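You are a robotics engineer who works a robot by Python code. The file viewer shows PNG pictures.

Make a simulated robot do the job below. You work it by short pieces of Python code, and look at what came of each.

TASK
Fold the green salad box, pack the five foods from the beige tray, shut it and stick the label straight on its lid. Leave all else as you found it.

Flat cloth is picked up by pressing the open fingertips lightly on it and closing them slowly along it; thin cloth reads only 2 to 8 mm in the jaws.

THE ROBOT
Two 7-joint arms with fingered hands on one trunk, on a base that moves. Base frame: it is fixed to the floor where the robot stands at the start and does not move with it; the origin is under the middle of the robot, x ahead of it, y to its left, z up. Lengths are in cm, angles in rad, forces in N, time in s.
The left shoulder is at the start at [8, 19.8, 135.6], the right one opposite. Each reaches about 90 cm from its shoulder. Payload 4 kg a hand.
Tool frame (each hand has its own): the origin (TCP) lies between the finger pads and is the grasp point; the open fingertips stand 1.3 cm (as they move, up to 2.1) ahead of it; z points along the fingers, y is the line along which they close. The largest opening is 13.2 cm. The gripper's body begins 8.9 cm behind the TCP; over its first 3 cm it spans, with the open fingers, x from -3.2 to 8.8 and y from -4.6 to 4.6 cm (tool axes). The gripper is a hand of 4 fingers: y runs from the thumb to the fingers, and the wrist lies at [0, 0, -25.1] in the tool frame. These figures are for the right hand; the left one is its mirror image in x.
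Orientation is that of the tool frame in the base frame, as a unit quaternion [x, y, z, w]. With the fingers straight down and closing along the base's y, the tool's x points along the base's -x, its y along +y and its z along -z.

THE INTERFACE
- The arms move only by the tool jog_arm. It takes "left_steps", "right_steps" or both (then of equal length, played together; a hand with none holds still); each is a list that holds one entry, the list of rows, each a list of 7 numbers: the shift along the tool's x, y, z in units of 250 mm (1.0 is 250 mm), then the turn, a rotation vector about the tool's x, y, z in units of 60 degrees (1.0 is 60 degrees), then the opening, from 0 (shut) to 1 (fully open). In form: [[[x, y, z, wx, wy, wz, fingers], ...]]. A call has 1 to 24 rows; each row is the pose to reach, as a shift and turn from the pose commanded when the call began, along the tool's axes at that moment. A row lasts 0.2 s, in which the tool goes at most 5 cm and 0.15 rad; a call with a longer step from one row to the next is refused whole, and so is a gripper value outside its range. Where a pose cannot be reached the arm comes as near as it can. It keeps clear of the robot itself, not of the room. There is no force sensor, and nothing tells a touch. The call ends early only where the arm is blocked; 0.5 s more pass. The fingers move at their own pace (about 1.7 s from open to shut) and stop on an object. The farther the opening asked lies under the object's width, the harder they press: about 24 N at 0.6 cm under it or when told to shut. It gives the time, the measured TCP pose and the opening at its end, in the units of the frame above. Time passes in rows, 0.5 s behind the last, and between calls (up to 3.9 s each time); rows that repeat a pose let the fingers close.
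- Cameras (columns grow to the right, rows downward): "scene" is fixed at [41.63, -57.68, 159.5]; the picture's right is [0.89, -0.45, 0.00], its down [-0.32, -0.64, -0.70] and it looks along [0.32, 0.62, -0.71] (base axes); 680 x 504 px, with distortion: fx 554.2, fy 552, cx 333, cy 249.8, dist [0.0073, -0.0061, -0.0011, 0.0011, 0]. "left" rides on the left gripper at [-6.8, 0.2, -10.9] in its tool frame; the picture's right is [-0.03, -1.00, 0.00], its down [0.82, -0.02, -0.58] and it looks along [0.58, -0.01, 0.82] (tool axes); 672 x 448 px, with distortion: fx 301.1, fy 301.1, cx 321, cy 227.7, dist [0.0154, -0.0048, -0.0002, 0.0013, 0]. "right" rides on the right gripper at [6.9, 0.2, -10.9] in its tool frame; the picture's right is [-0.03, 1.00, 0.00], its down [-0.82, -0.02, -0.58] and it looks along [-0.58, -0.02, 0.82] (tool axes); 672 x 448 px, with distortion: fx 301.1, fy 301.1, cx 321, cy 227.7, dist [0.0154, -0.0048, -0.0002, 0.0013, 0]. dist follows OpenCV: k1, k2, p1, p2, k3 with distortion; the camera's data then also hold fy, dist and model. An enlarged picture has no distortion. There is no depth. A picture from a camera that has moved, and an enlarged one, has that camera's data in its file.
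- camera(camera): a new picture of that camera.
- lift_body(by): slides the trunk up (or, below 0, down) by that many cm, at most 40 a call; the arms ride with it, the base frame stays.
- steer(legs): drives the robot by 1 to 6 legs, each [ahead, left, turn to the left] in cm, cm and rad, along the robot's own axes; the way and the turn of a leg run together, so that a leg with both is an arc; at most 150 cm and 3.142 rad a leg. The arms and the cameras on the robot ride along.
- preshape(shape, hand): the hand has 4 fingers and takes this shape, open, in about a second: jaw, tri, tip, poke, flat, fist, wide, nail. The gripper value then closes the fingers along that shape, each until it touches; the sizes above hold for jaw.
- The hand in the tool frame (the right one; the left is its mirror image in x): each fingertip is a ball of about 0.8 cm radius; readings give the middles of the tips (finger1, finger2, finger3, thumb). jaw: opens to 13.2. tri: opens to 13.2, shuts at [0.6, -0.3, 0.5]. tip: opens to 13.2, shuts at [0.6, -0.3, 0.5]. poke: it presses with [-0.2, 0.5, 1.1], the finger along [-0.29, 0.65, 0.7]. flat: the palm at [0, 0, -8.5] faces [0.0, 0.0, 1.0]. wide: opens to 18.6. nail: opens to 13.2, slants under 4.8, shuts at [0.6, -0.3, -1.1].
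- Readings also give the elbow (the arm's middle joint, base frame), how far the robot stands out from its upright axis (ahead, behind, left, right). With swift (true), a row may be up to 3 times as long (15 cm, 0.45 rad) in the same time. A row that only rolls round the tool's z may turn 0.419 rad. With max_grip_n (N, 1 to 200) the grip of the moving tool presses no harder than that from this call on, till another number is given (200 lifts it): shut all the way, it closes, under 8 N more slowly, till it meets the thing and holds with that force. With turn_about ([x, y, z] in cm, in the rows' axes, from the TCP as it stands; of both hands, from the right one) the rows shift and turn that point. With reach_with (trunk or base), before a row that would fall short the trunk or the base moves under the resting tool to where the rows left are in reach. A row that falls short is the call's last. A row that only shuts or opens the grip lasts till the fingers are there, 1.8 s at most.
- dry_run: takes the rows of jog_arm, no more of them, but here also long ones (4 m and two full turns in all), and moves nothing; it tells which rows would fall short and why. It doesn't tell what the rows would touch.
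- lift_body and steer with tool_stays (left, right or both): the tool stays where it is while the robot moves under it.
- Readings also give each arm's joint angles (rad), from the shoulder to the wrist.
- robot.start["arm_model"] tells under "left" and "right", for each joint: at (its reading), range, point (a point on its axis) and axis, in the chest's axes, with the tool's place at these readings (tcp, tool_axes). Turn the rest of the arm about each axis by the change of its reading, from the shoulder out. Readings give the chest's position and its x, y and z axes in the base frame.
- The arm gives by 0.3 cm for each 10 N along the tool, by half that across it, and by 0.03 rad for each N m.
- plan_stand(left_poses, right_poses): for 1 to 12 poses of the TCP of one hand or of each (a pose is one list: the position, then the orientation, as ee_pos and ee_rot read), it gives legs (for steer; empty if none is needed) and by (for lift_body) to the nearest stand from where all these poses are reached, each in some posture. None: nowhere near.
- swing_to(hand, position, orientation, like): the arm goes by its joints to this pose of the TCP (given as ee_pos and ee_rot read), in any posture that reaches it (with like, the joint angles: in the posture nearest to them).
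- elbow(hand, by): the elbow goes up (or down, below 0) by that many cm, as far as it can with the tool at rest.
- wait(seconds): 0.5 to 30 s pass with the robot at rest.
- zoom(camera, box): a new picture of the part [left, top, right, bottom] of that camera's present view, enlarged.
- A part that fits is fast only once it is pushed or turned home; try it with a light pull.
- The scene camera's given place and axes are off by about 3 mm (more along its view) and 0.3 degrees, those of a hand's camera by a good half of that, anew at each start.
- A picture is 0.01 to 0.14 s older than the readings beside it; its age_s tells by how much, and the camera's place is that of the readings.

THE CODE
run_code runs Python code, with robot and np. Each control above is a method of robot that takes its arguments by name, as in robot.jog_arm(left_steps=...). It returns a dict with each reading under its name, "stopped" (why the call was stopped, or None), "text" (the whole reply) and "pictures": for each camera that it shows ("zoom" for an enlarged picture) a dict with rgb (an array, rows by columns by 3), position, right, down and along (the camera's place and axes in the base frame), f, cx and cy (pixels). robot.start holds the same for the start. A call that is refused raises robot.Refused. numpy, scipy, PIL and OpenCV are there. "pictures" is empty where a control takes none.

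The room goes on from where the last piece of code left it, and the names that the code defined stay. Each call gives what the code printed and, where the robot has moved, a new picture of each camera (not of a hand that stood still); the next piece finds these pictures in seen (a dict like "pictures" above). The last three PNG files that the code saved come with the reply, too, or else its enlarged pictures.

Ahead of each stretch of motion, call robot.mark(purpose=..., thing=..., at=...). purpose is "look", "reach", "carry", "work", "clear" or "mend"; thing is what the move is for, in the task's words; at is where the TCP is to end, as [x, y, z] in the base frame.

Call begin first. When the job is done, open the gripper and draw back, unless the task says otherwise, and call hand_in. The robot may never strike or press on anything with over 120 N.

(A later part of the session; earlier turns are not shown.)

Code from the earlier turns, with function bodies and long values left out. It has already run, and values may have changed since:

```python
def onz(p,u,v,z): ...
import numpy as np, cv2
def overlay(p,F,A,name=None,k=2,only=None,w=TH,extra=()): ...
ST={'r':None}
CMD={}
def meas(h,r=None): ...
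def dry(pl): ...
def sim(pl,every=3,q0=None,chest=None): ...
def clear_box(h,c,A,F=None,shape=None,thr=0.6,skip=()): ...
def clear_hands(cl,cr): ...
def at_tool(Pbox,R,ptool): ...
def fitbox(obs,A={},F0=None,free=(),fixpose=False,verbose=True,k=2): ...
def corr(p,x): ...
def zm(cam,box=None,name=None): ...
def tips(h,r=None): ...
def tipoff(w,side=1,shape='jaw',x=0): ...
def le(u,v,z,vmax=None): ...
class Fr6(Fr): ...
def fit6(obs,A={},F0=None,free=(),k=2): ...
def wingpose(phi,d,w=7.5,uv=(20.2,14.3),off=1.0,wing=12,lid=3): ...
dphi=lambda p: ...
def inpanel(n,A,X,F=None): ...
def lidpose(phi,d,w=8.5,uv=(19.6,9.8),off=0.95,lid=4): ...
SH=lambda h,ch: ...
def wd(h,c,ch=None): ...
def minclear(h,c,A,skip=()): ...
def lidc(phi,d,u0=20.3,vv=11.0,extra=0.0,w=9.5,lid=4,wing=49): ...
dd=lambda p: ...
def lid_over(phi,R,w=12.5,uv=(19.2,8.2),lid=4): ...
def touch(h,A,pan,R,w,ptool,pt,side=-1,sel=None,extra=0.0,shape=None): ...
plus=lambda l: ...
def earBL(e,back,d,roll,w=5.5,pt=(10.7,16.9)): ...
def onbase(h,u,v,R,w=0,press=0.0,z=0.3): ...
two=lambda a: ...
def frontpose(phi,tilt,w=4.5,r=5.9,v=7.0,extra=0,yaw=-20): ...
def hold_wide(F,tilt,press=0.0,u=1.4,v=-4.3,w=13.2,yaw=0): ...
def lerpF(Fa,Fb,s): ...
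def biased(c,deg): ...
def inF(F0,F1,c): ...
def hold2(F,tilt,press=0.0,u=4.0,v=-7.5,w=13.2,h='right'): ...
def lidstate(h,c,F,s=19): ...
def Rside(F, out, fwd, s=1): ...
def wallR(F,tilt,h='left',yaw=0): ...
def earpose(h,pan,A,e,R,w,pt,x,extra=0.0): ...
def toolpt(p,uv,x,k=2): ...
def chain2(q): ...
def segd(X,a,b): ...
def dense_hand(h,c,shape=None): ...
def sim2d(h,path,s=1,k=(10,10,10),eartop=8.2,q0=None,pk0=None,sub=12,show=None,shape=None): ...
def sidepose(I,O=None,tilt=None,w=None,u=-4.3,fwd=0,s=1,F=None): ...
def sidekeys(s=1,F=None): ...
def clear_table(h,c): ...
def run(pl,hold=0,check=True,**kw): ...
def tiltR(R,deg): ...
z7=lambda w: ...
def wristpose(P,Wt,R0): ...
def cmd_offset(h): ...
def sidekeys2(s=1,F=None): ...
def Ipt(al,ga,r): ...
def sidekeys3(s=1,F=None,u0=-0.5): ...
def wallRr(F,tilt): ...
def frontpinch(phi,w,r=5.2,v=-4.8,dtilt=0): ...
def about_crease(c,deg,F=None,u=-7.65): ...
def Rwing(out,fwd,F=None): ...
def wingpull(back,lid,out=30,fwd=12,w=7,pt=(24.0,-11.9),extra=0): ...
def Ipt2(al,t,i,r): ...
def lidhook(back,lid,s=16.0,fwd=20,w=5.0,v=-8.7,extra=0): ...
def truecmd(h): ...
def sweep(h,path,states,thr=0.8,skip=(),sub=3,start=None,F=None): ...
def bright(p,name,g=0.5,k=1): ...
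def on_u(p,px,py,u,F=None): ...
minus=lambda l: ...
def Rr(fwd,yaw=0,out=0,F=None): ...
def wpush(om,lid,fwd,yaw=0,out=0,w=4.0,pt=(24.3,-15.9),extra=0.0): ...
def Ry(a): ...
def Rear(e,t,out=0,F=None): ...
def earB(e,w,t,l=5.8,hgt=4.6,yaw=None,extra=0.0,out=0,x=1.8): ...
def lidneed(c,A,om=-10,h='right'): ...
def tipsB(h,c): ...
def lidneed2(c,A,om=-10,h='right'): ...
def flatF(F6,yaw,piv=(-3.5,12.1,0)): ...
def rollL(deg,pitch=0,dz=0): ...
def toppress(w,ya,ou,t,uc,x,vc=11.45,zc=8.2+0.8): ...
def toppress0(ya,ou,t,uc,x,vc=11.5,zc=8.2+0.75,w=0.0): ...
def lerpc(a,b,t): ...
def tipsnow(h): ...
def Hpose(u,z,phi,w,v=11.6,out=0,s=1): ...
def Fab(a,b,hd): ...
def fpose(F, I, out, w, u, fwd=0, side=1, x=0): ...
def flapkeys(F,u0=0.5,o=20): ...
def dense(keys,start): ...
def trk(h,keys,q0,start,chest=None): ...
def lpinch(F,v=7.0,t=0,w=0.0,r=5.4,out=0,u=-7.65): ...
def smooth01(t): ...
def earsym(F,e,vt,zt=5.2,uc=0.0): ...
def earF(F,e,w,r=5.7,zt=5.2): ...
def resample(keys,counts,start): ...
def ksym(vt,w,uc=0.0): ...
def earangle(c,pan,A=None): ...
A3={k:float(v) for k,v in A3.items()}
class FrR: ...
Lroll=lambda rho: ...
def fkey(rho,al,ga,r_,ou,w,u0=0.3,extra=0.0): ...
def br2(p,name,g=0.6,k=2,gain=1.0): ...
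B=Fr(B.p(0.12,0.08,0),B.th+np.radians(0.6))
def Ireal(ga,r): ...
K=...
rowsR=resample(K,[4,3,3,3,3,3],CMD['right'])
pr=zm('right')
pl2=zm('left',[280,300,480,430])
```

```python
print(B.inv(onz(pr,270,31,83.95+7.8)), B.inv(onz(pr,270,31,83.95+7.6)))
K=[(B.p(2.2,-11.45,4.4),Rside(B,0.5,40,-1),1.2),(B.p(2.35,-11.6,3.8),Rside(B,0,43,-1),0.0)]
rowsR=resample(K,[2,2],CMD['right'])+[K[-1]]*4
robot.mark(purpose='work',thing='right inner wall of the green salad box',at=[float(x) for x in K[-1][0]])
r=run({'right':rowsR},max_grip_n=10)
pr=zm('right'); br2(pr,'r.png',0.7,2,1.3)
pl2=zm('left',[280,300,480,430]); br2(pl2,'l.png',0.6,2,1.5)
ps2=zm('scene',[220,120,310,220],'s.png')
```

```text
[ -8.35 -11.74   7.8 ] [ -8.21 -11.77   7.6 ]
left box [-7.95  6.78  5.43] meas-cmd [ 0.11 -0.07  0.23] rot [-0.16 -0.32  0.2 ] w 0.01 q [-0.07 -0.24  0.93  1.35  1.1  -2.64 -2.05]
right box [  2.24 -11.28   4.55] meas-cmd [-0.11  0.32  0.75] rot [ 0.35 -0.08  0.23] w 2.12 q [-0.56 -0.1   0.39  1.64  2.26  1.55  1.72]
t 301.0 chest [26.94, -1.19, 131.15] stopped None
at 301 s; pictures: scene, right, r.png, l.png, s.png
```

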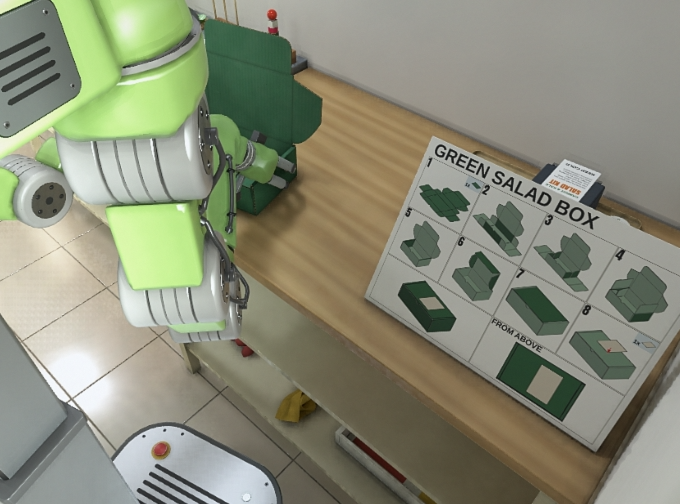

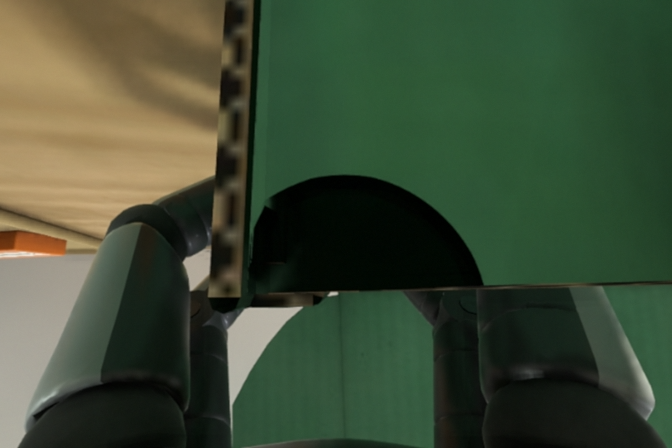

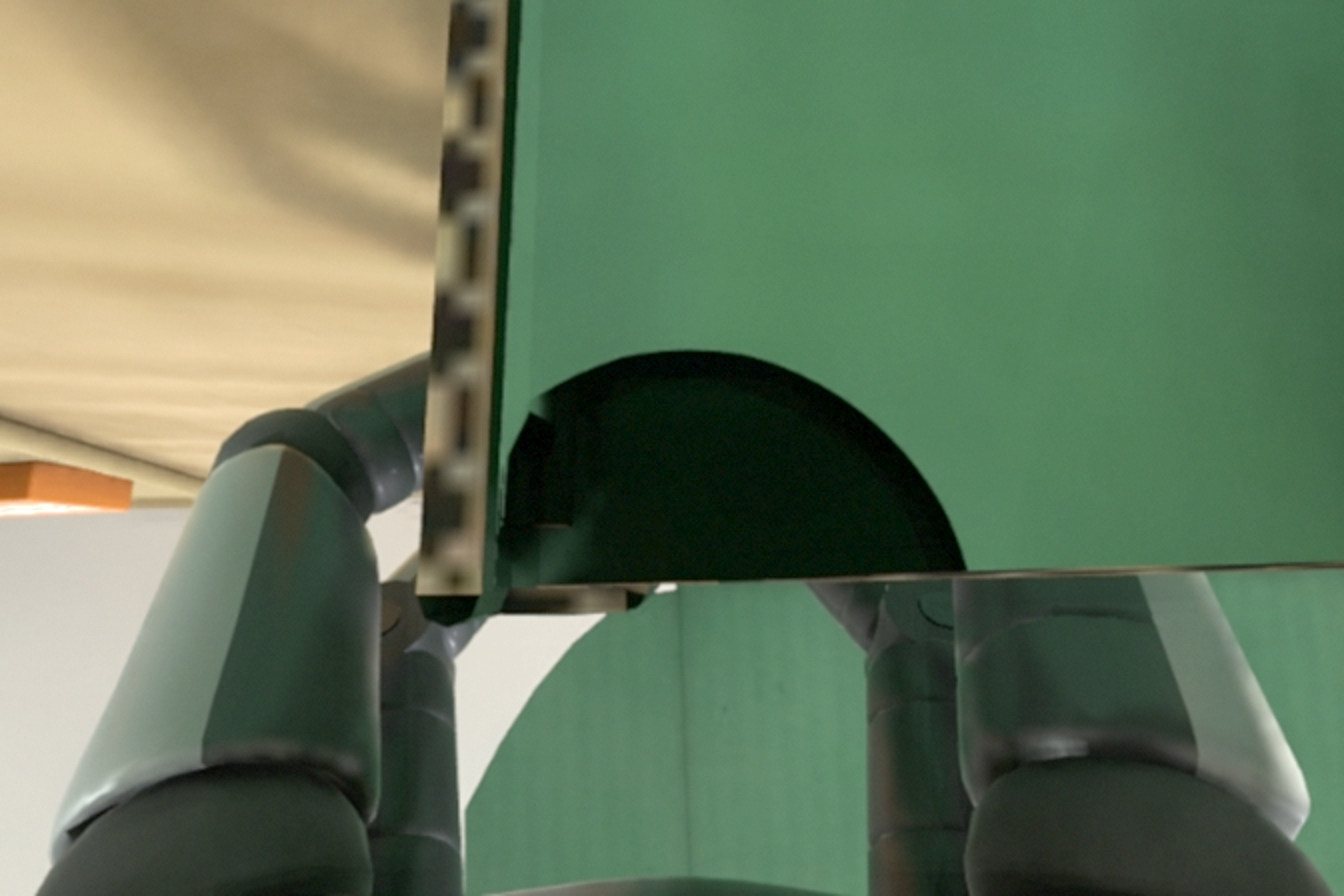

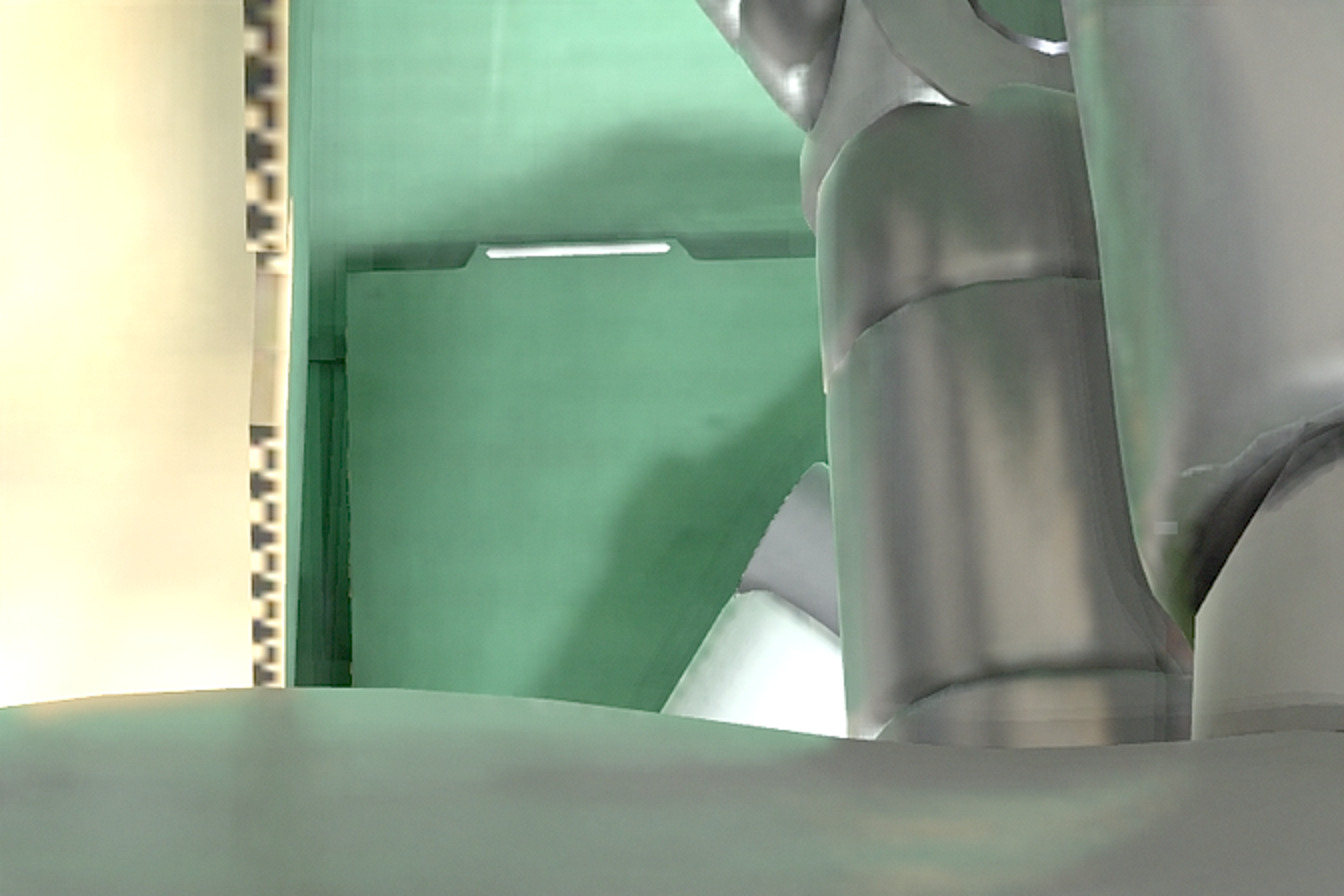

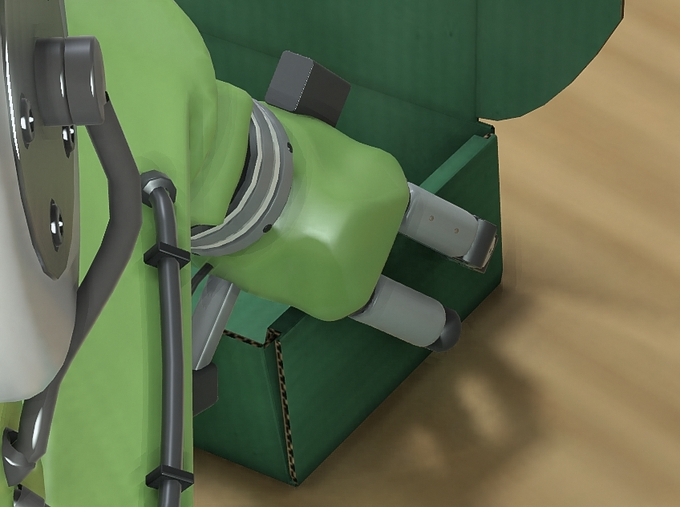

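```python
print(np.round(B.inv(tipsnow('right')),2))
K=[(B.p(2.3,-11.55,4.6),Rside(B,0,43,-1),0.0),(B.p(2.3,-11.6,5.1),Rside(B,0,43,-1),0.0)]
rowsR=resample(K,[2,3],CMD['right'])+[K[-1]]*2
robot.mark(purpose='work',thing='right inner wall of the green salad box',at=[float(x) for x in K[-1][0]])
r=run({'right':rowsR},max_grip_n=14)
print(np.round(B.inv(tipsnow('right')),2))
pr=zm('right'); br2(pr,'r.png',0.7,2,1.3)
pl2=zm('left',[280,300,480,430]); br2(pl2,'l.png',0.6,2,1.5)
```

```text
[[  1.26  -9.6    2.35]
 [  3.86 -10.16   4.75]
 [  3.91 -12.91   4.75]
 [  1.25 -13.01   2.35]]
left box [-8.07  6.78  5.35] meas-cmd [-0.02 -0.08  0.15] rot [-0.32 -0.27  0.1 ] w 0.01 q [-0.06 -0.25  0.93  1.35  1.1  -2.64 -2.05]
right box [  2.18 -11.52   4.93] meas-cmd [-0.12  0.08 -0.17] rot [0.06 0.22 0.24] w 2.01 q [-0.56 -0.1   0.41  1.64  2.25  1.58  1.7 ]
t 302.7 chest [27.28, -1.06, 131.33] stopped None
[[  1.19  -9.91   3.65]
 [  3.89 -10.3    6.05]
 [  3.87 -12.77   6.05]
 [  1.13 -12.82   3.55]]
at 303 s; pictures: scene, right, r.png, l.png
```

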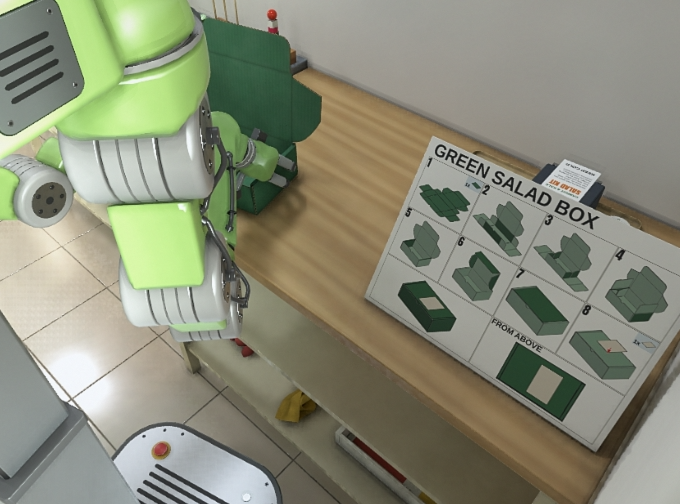

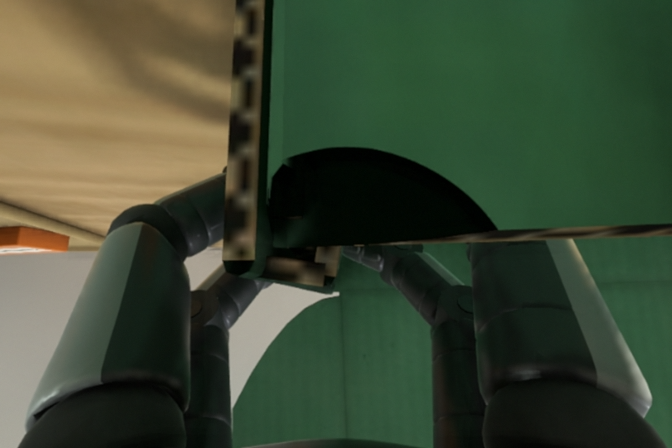

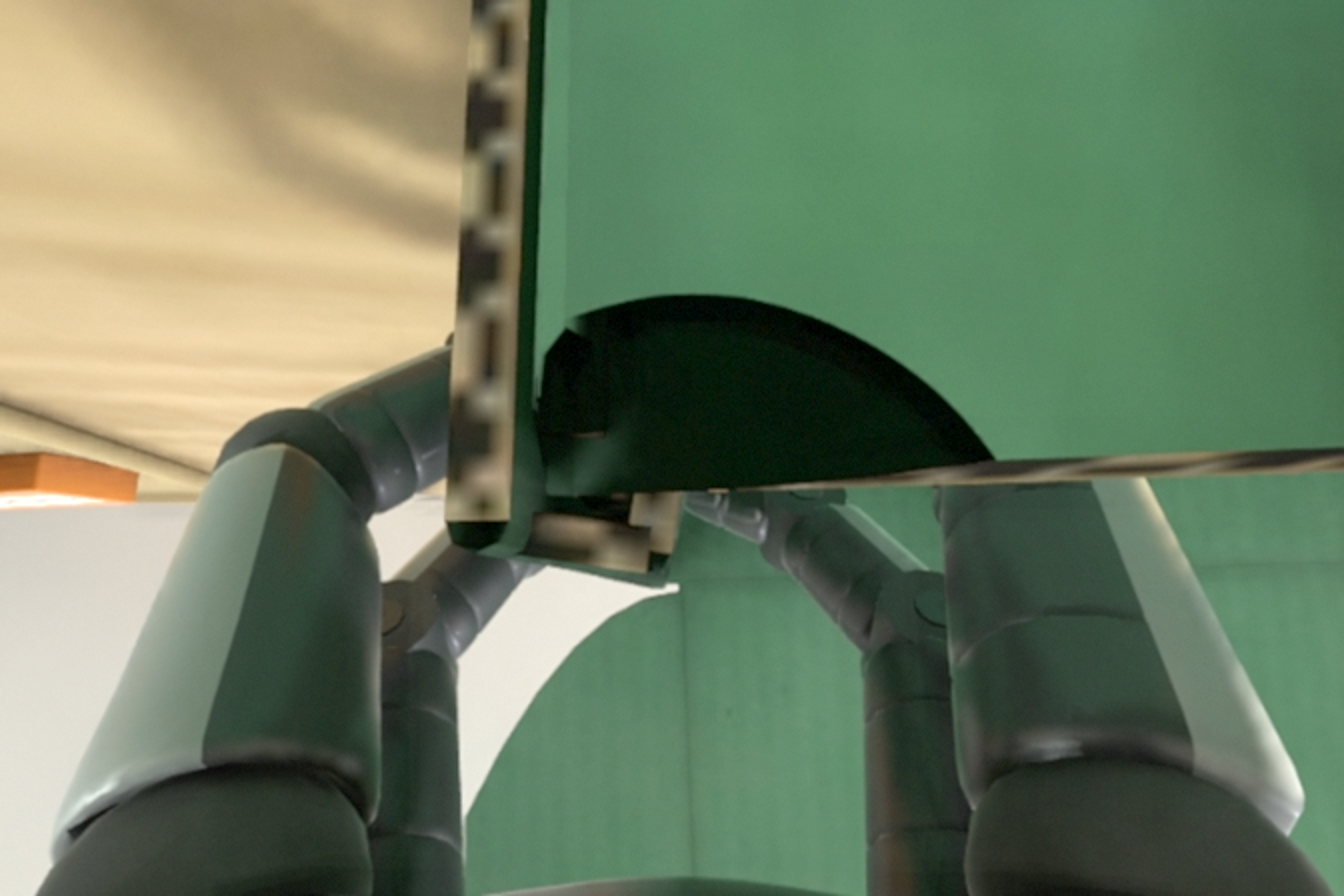

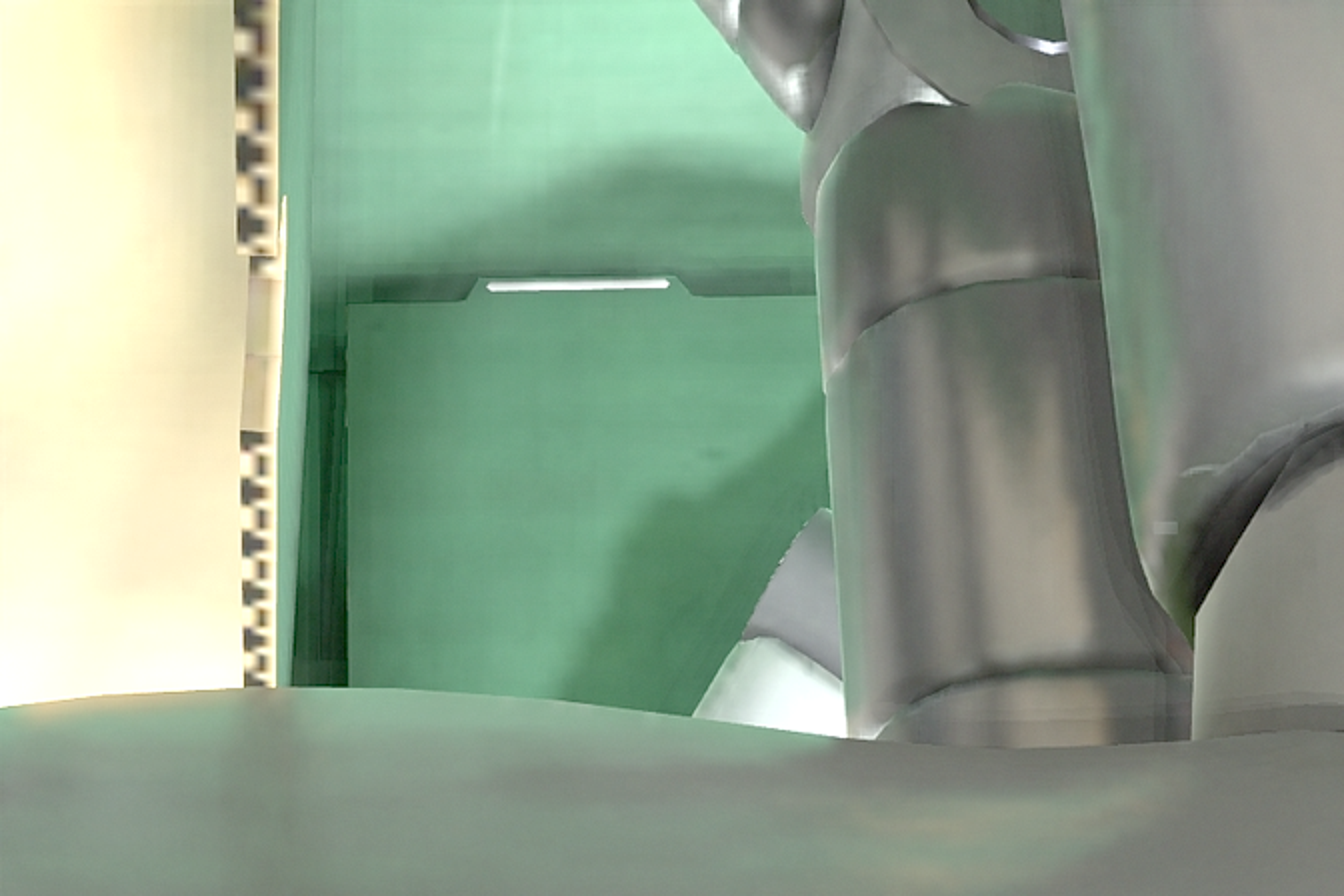

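```python
k=(B.p(2.3,-11.65,5.0),Rside(B,0,43,-1),0.0)
robot.mark(purpose='work',thing='right inner wall of the green salad box',at=[float(x) for x in k[0]])
r=run({'right':[k]*4},max_grip_n=30)
print(np.round(B.inv(tipsnow('right')),2))
pr=zm('right'); br2(pr,'r.png',0.7,2,1.3)
pl2=zm('left',[280,300,480,430]); br2(pl2,'l.png',0.6,2,1.5)
```

```text
left box [-8.1   6.81  5.33] meas-cmd [-0.04 -0.04  0.13] rot [-0.16 -0.31  0.1 ] w 0.01 q [-0.06 -0.25  0.93  1.35  1.1  -2.64 -2.05]
right box [  2.31 -11.71   4.75] meas-cmd [ 0.01 -0.06 -0.25] rot [-0.24  0.09  0.24] w 1.73 q [-0.55 -0.1   0.4   1.64  2.25  1.57  1.7 ]
t 303.6 chest [27.3, -1.08, 131.33] stopped None
[[  1.07 -10.66   3.65]
 [  3.81 -10.61   6.05]
 [  3.81 -12.5    6.05]
 [  1.07 -12.55   3.55]]
at 304 s; pictures: scene, right, r.png, l.png
```

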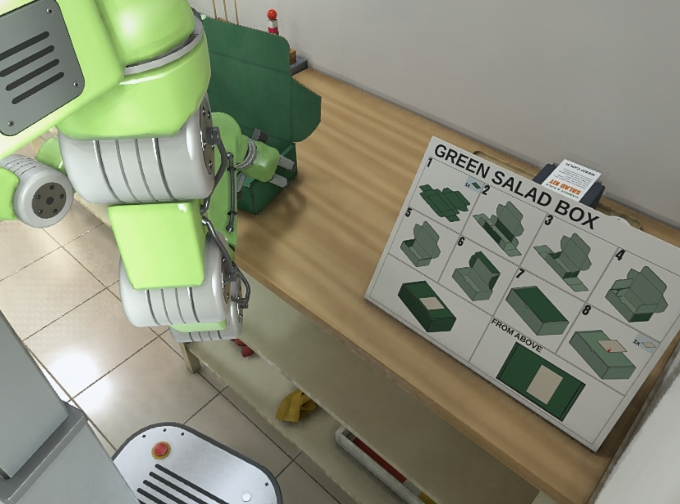

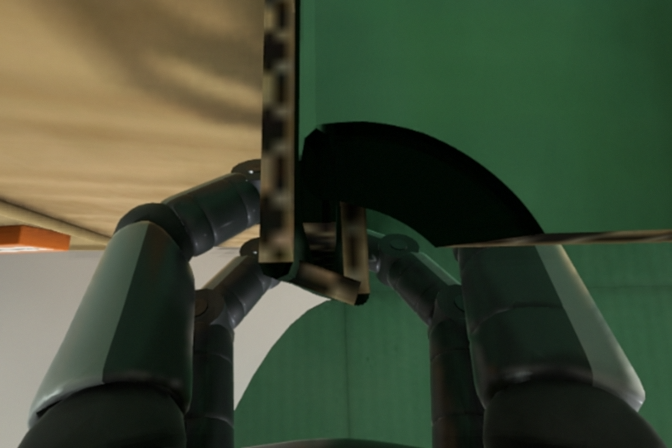

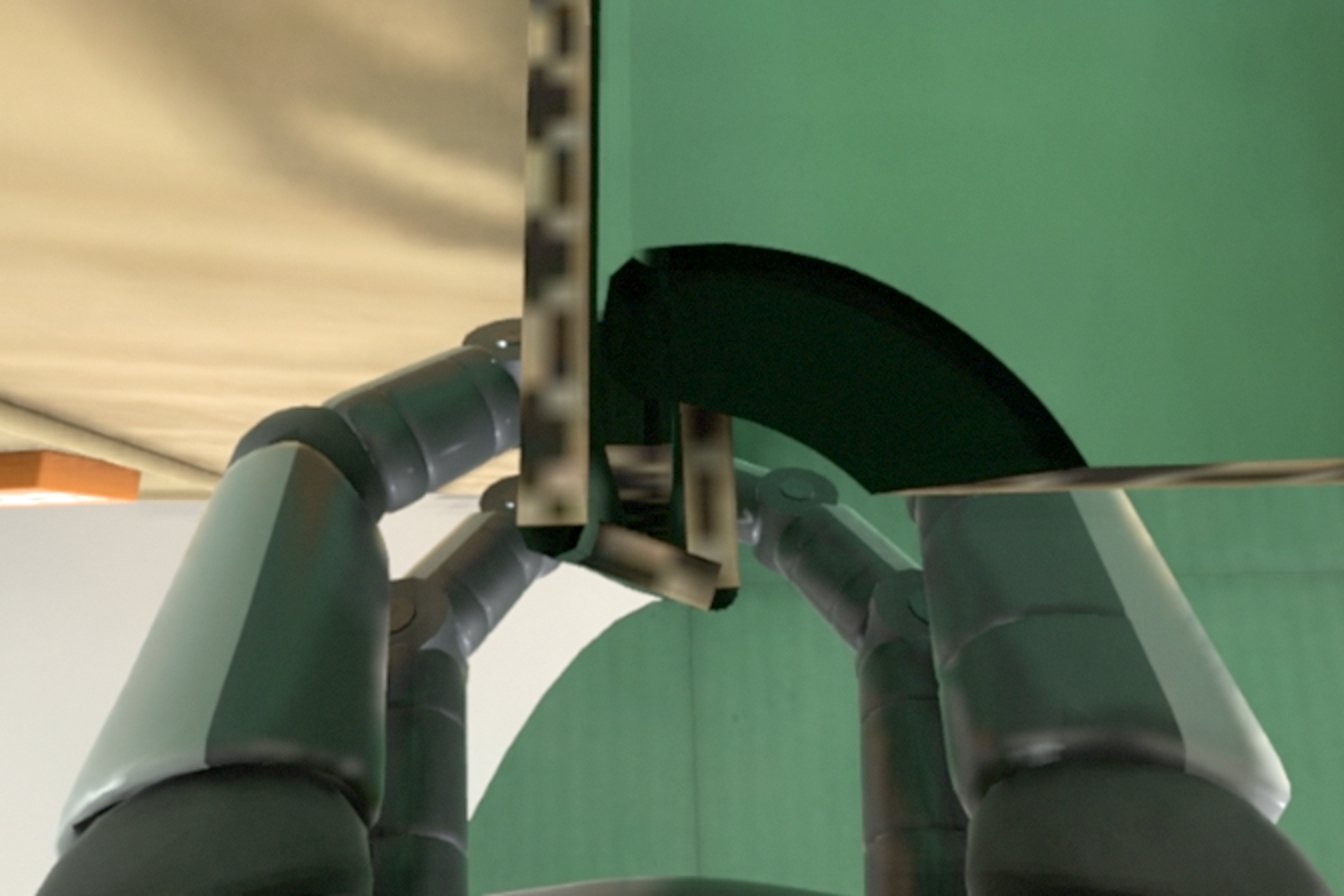

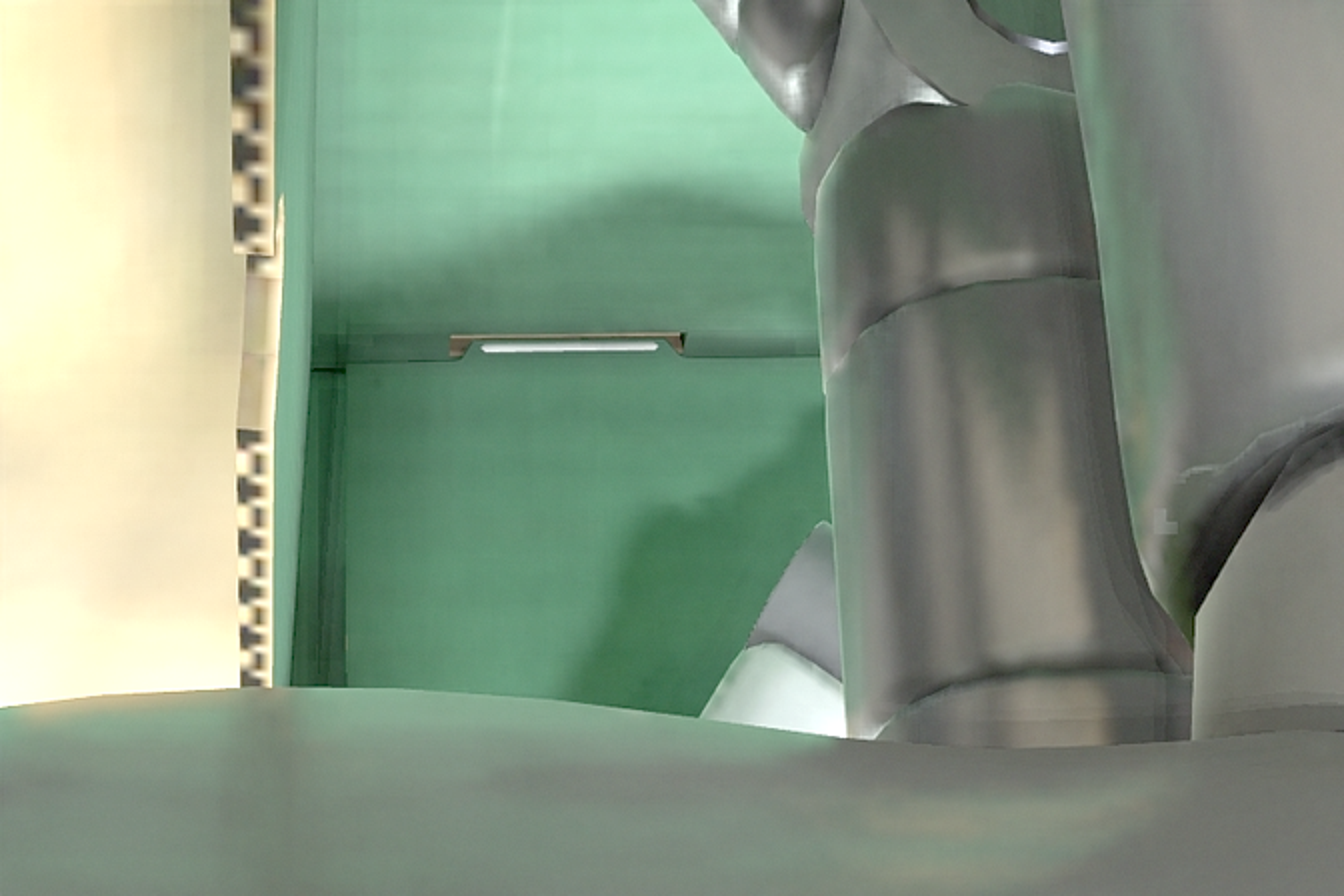

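```python
K=[(B.p(2.35,-11.62,3.5),Rside(B,0,45.5,-1),0.0),(B.p(2.45,-11.6,1.8),Rside(B,0,48,-1),0.0)]
rowsR=resample(K,[3,5],CMD['right'])+[K[-1]]*3
robot.mark(purpose='work',thing='top of the right wall of the green salad box',at=[float(x) for x in B.p(2.45,-11.6,2.9)])
r=run({'right':rowsR},max_grip_n=14)
print(np.round(B.inv(tipsnow('right')),2))
pr=zm('right'); br2(pr,'r.png',0.7,2,1.3)
pl2=zm('left',[280,300,480,430]); br2(pl2,'l.png',0.6,2,1.5)
ps2=zm('scene',[220,120,310,220],'s.png')
```

```text
left box [-8.17  6.7   5.58] meas-cmd [-0.11 -0.15  0.38] rot [-0.11 -0.41  0.36] w 0.01 q [-0.06 -0.24  0.92  1.35  1.1  -2.63 -2.05]
right box [  2.4  -11.48   3.56] meas-cmd [-0.05  0.12  1.76] rot [ 0.37 -0.16  0.13] w 1.97 q [-0.57 -0.12  0.34  1.64  2.25  1.39  1.85]
t 305.9 chest [26.95, -1.38, 131.36] stopped None
[[  1.34 -10.6    0.35]
 [  3.78 -10.47   2.95]
 [  3.76 -12.58   3.05]
 [  1.46 -12.67   0.25]]
at 306 s; pictures: scene, right, r.png, l.png, s.png
```

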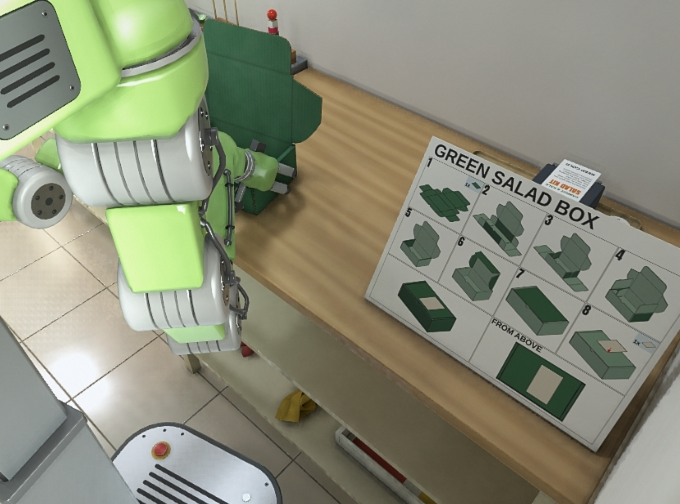

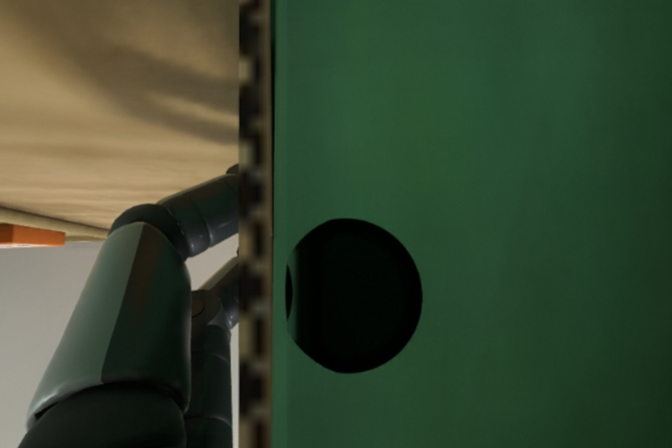

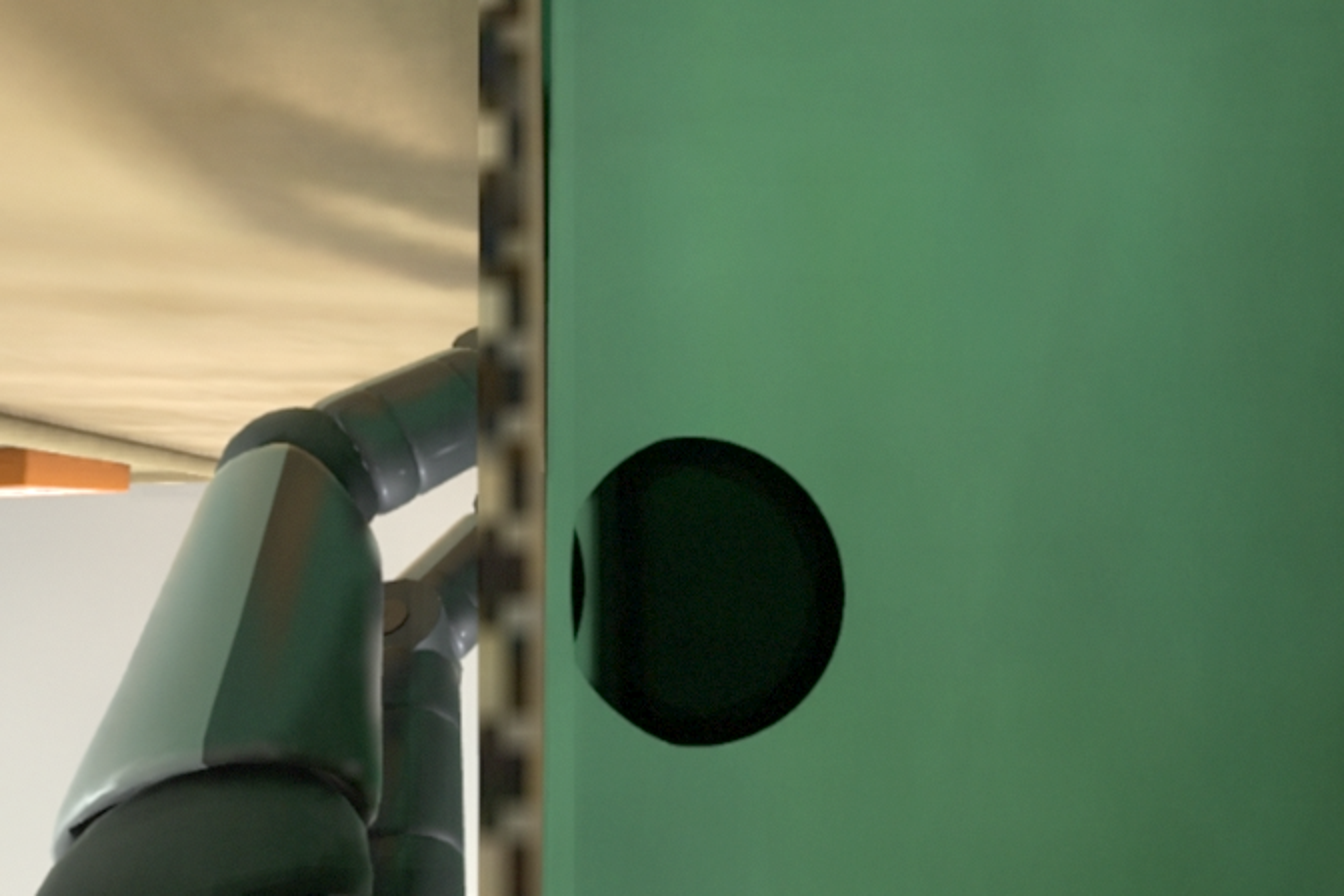

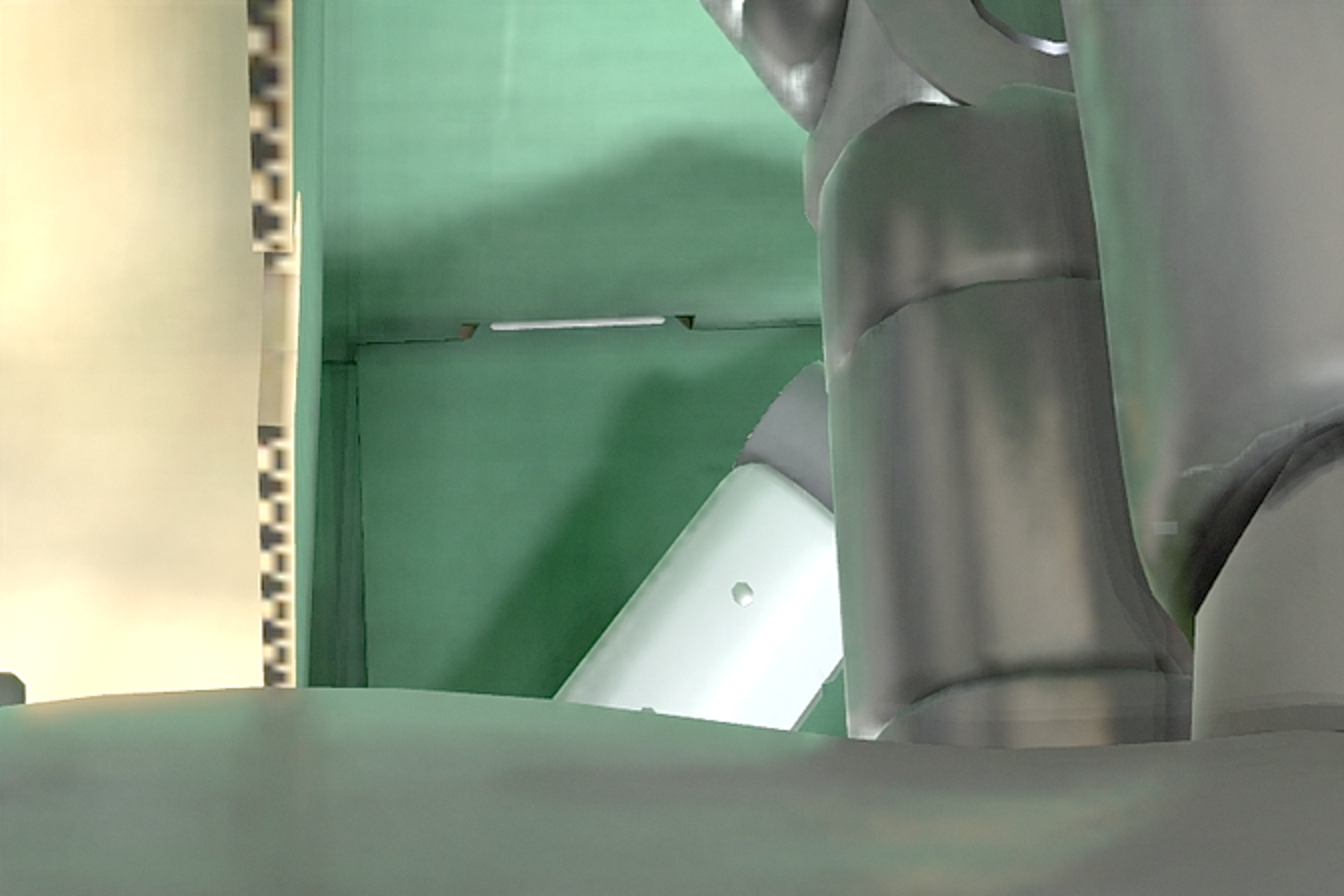

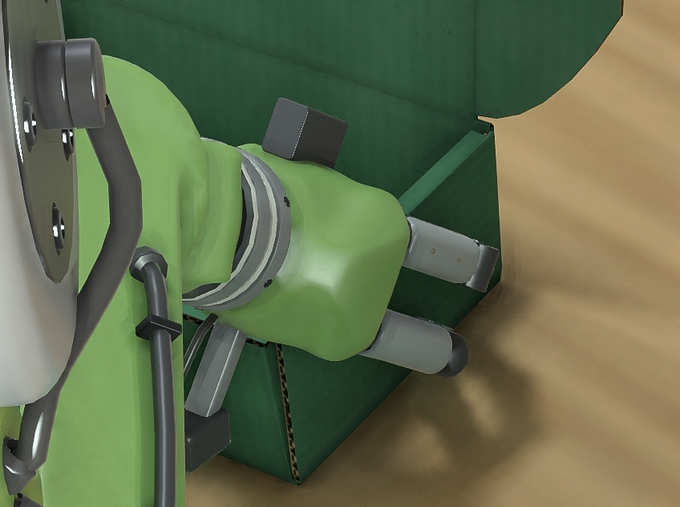

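```python
P,R=meas('right'); print(np.round(B.R.T@R,3), np.degrees(np.arctan2((B.R.T@R)[0,2],-(B.R.T@R)[2,2])))
print(r['text'][:1800])
pl2=zm('left',[335,330,395,370]); br2(pl2,'l.png',0.6,2,1.5)
ps2=zm('scene',[265,135,305,175]); br2(ps2,'s.png',0.7,2,1.3)
ps2=zm('scene',[235,165,285,215]); br2(ps2,'s2.png',0.7,2,1.3)
```

```text
[[-0.67 -0.    0.74]
 [ 0.    1.    0.01]
 [-0.74  0.01 -0.67]] 48.16446278868628
clock: 305.9
left_ee_pos: [54.85, 40.5, 89.53]
left_ee_rot: [0.876, -0.482, 0.011, -0.018]
left_gripper_width: 0.01
left_shape: jaw
left_fingertips: [[-1.87, 0.65, 0.41], [1.78, 0.54, 0.48], [1.8, -0.61, 0.46], [-1.79, -0.59, 0.47]]
left_joint angles: [-0.063, -0.243, 0.922, 1.347, 1.096, -2.635, -2.054]
left_elbow: [29.66, 24.36, 103.94]
right_ee_pos: [73.46, 30.71, 87.51]
right_ee_rot: [-0.252, 0.877, 0.116, 0.391]
right_gripper_width: 1.97
right_shape: jaw
right_fingertips: [[1.8, 1.02, 0.14], [-1.85, 1.08, 0.16], [-1.83, -1.02, 0.11], [1.79, -1.1, 0.23]]
right_joint angles: [-0.571, -0.117, 0.339, 1.637, 2.248, 1.391, 1.848]
right_elbow: [47.15, -7.24, 98.95]
right joints allow a turn about the tool's z of: [1.047, -5.061]
trunk travel left (down, up): [-72.0, 12.0]
robot x, y, heading: [27.27, -1.24, 0.634]
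stands out: [59.2, 27.5, 27.5, 29.2]
chest position: [26.95, -1.38, 131.36]
chest axes: [[0.8052, 0.5931, 0.0015], [-0.5931, 0.8052, 0.0002], [-0.001, -0.0011, 1.0]]
at 306 s; pictures: l.png, s.png, s2.png
```

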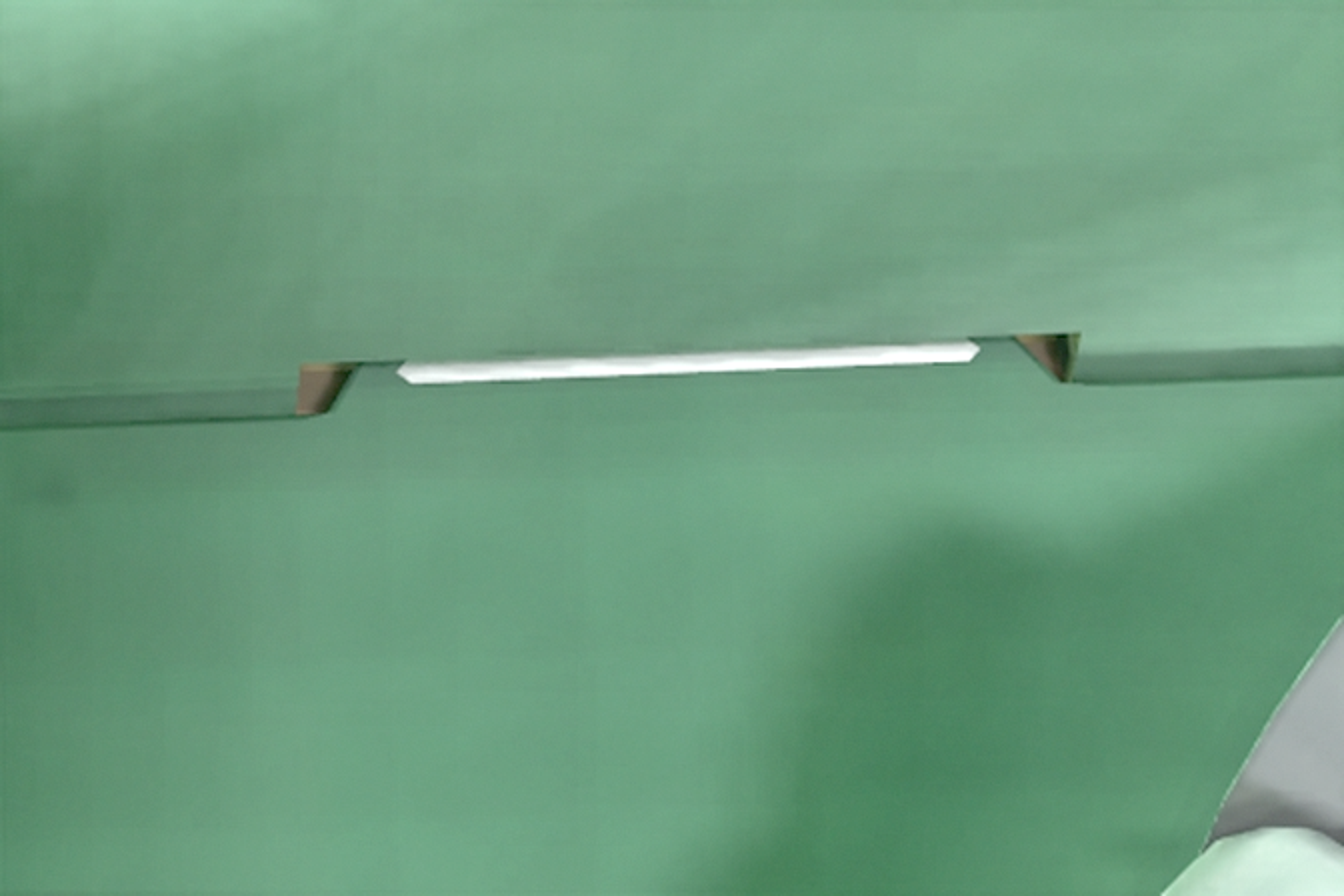

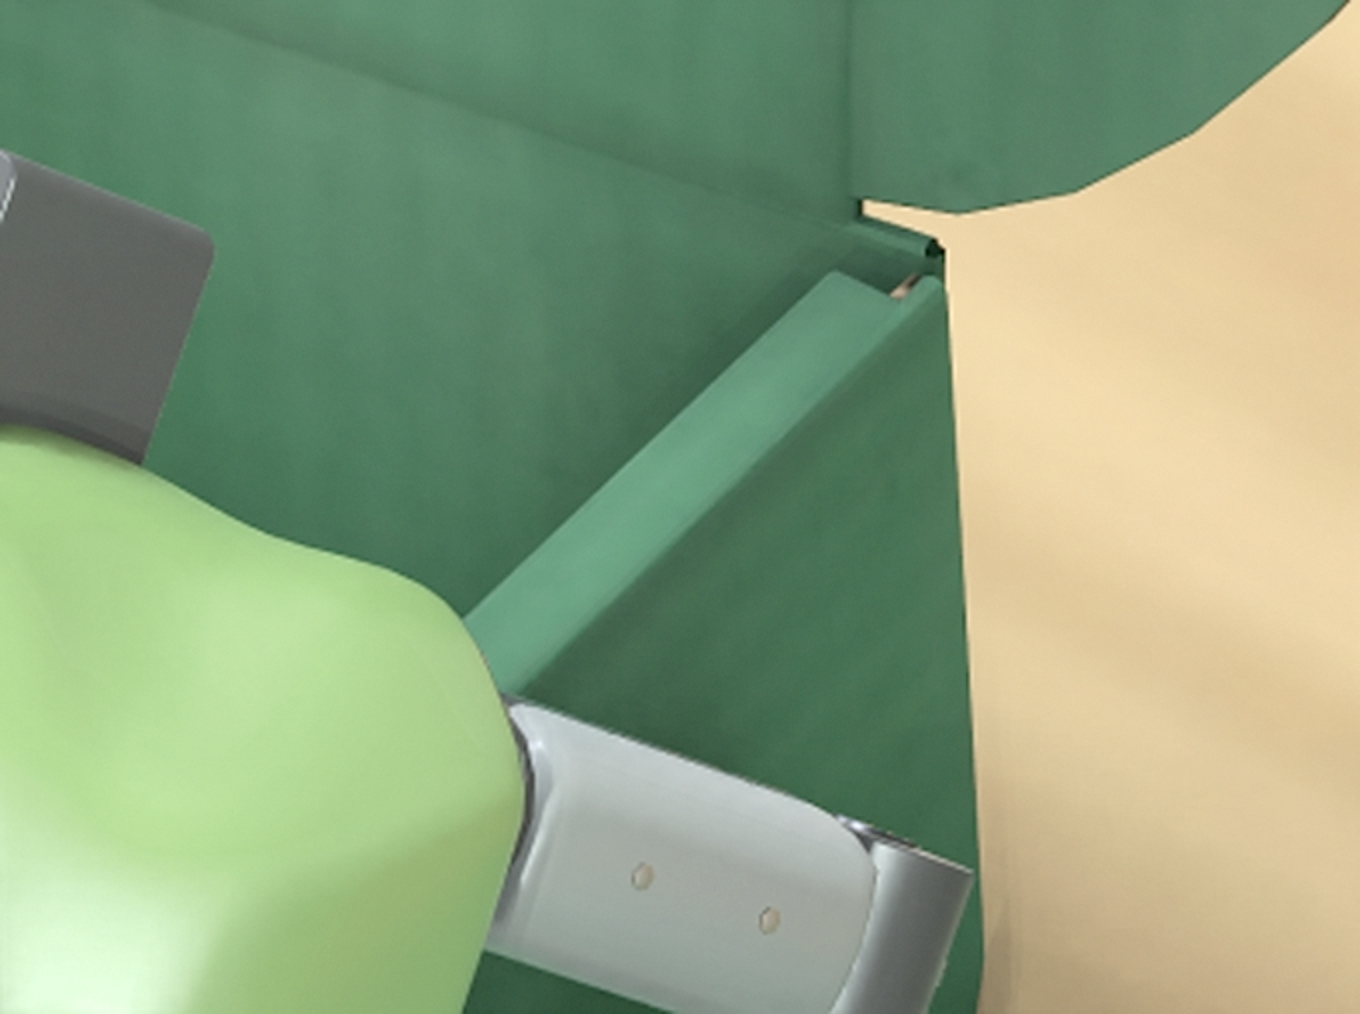

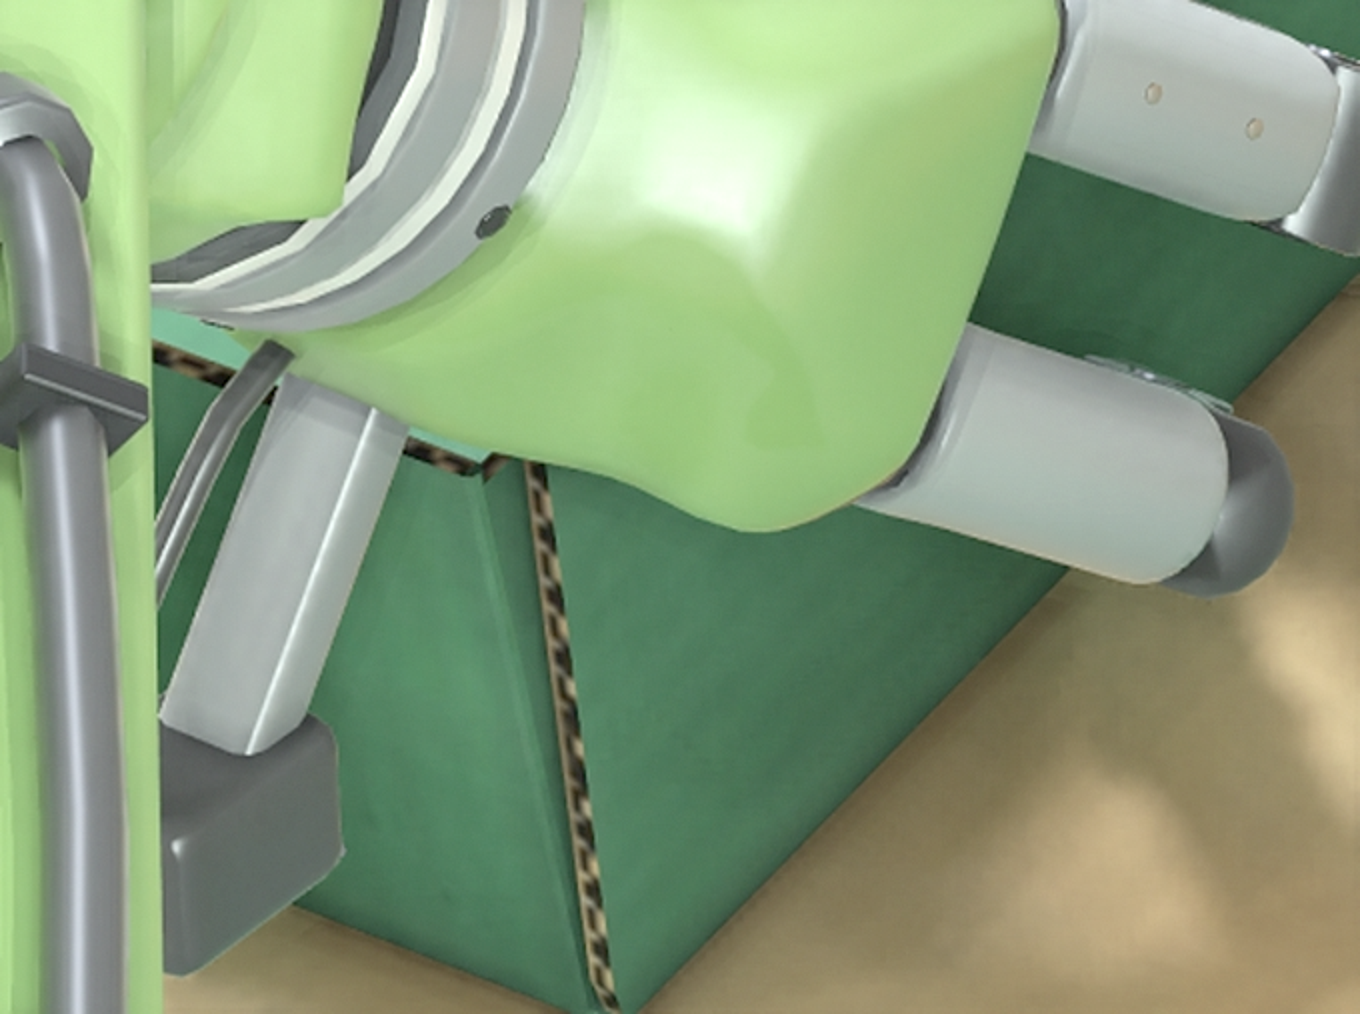

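```python
k=(CMD['right'][0],CMD['right'][1],4.0)
robot.mark(purpose='work',thing='top of the right wall of the green salad box',at=[float(x) for x in meas('right')[0]])
r=run({'right':[k]*8})
pl2=zm('left',[335,330,395,370]); br2(pl2,'l.png',0.6,2,1.5)
ps2=zm('scene',[265,135,305,175]); br2(ps2,'s.png',0.7,2,1.3)
```

```text
left box [-8.24  6.77  5.47] meas-cmd [-0.18 -0.08  0.27] rot [-0.12 -0.16  0.46] w 0.01 q [-0.06 -0.25  0.93  1.35  1.1  -2.64 -2.05]
right box [  2.31 -11.32   3.15] meas-cmd [-0.14  0.28  1.35] rot [0.48 2.26 0.26] w 4.07 q [-0.56 -0.1   0.35  1.62  2.27  1.44  1.81]
t 308.7 chest [27.08, -1.43, 131.19] stopped None
at 309 s; pictures: scene, right, l.png, s.png
```

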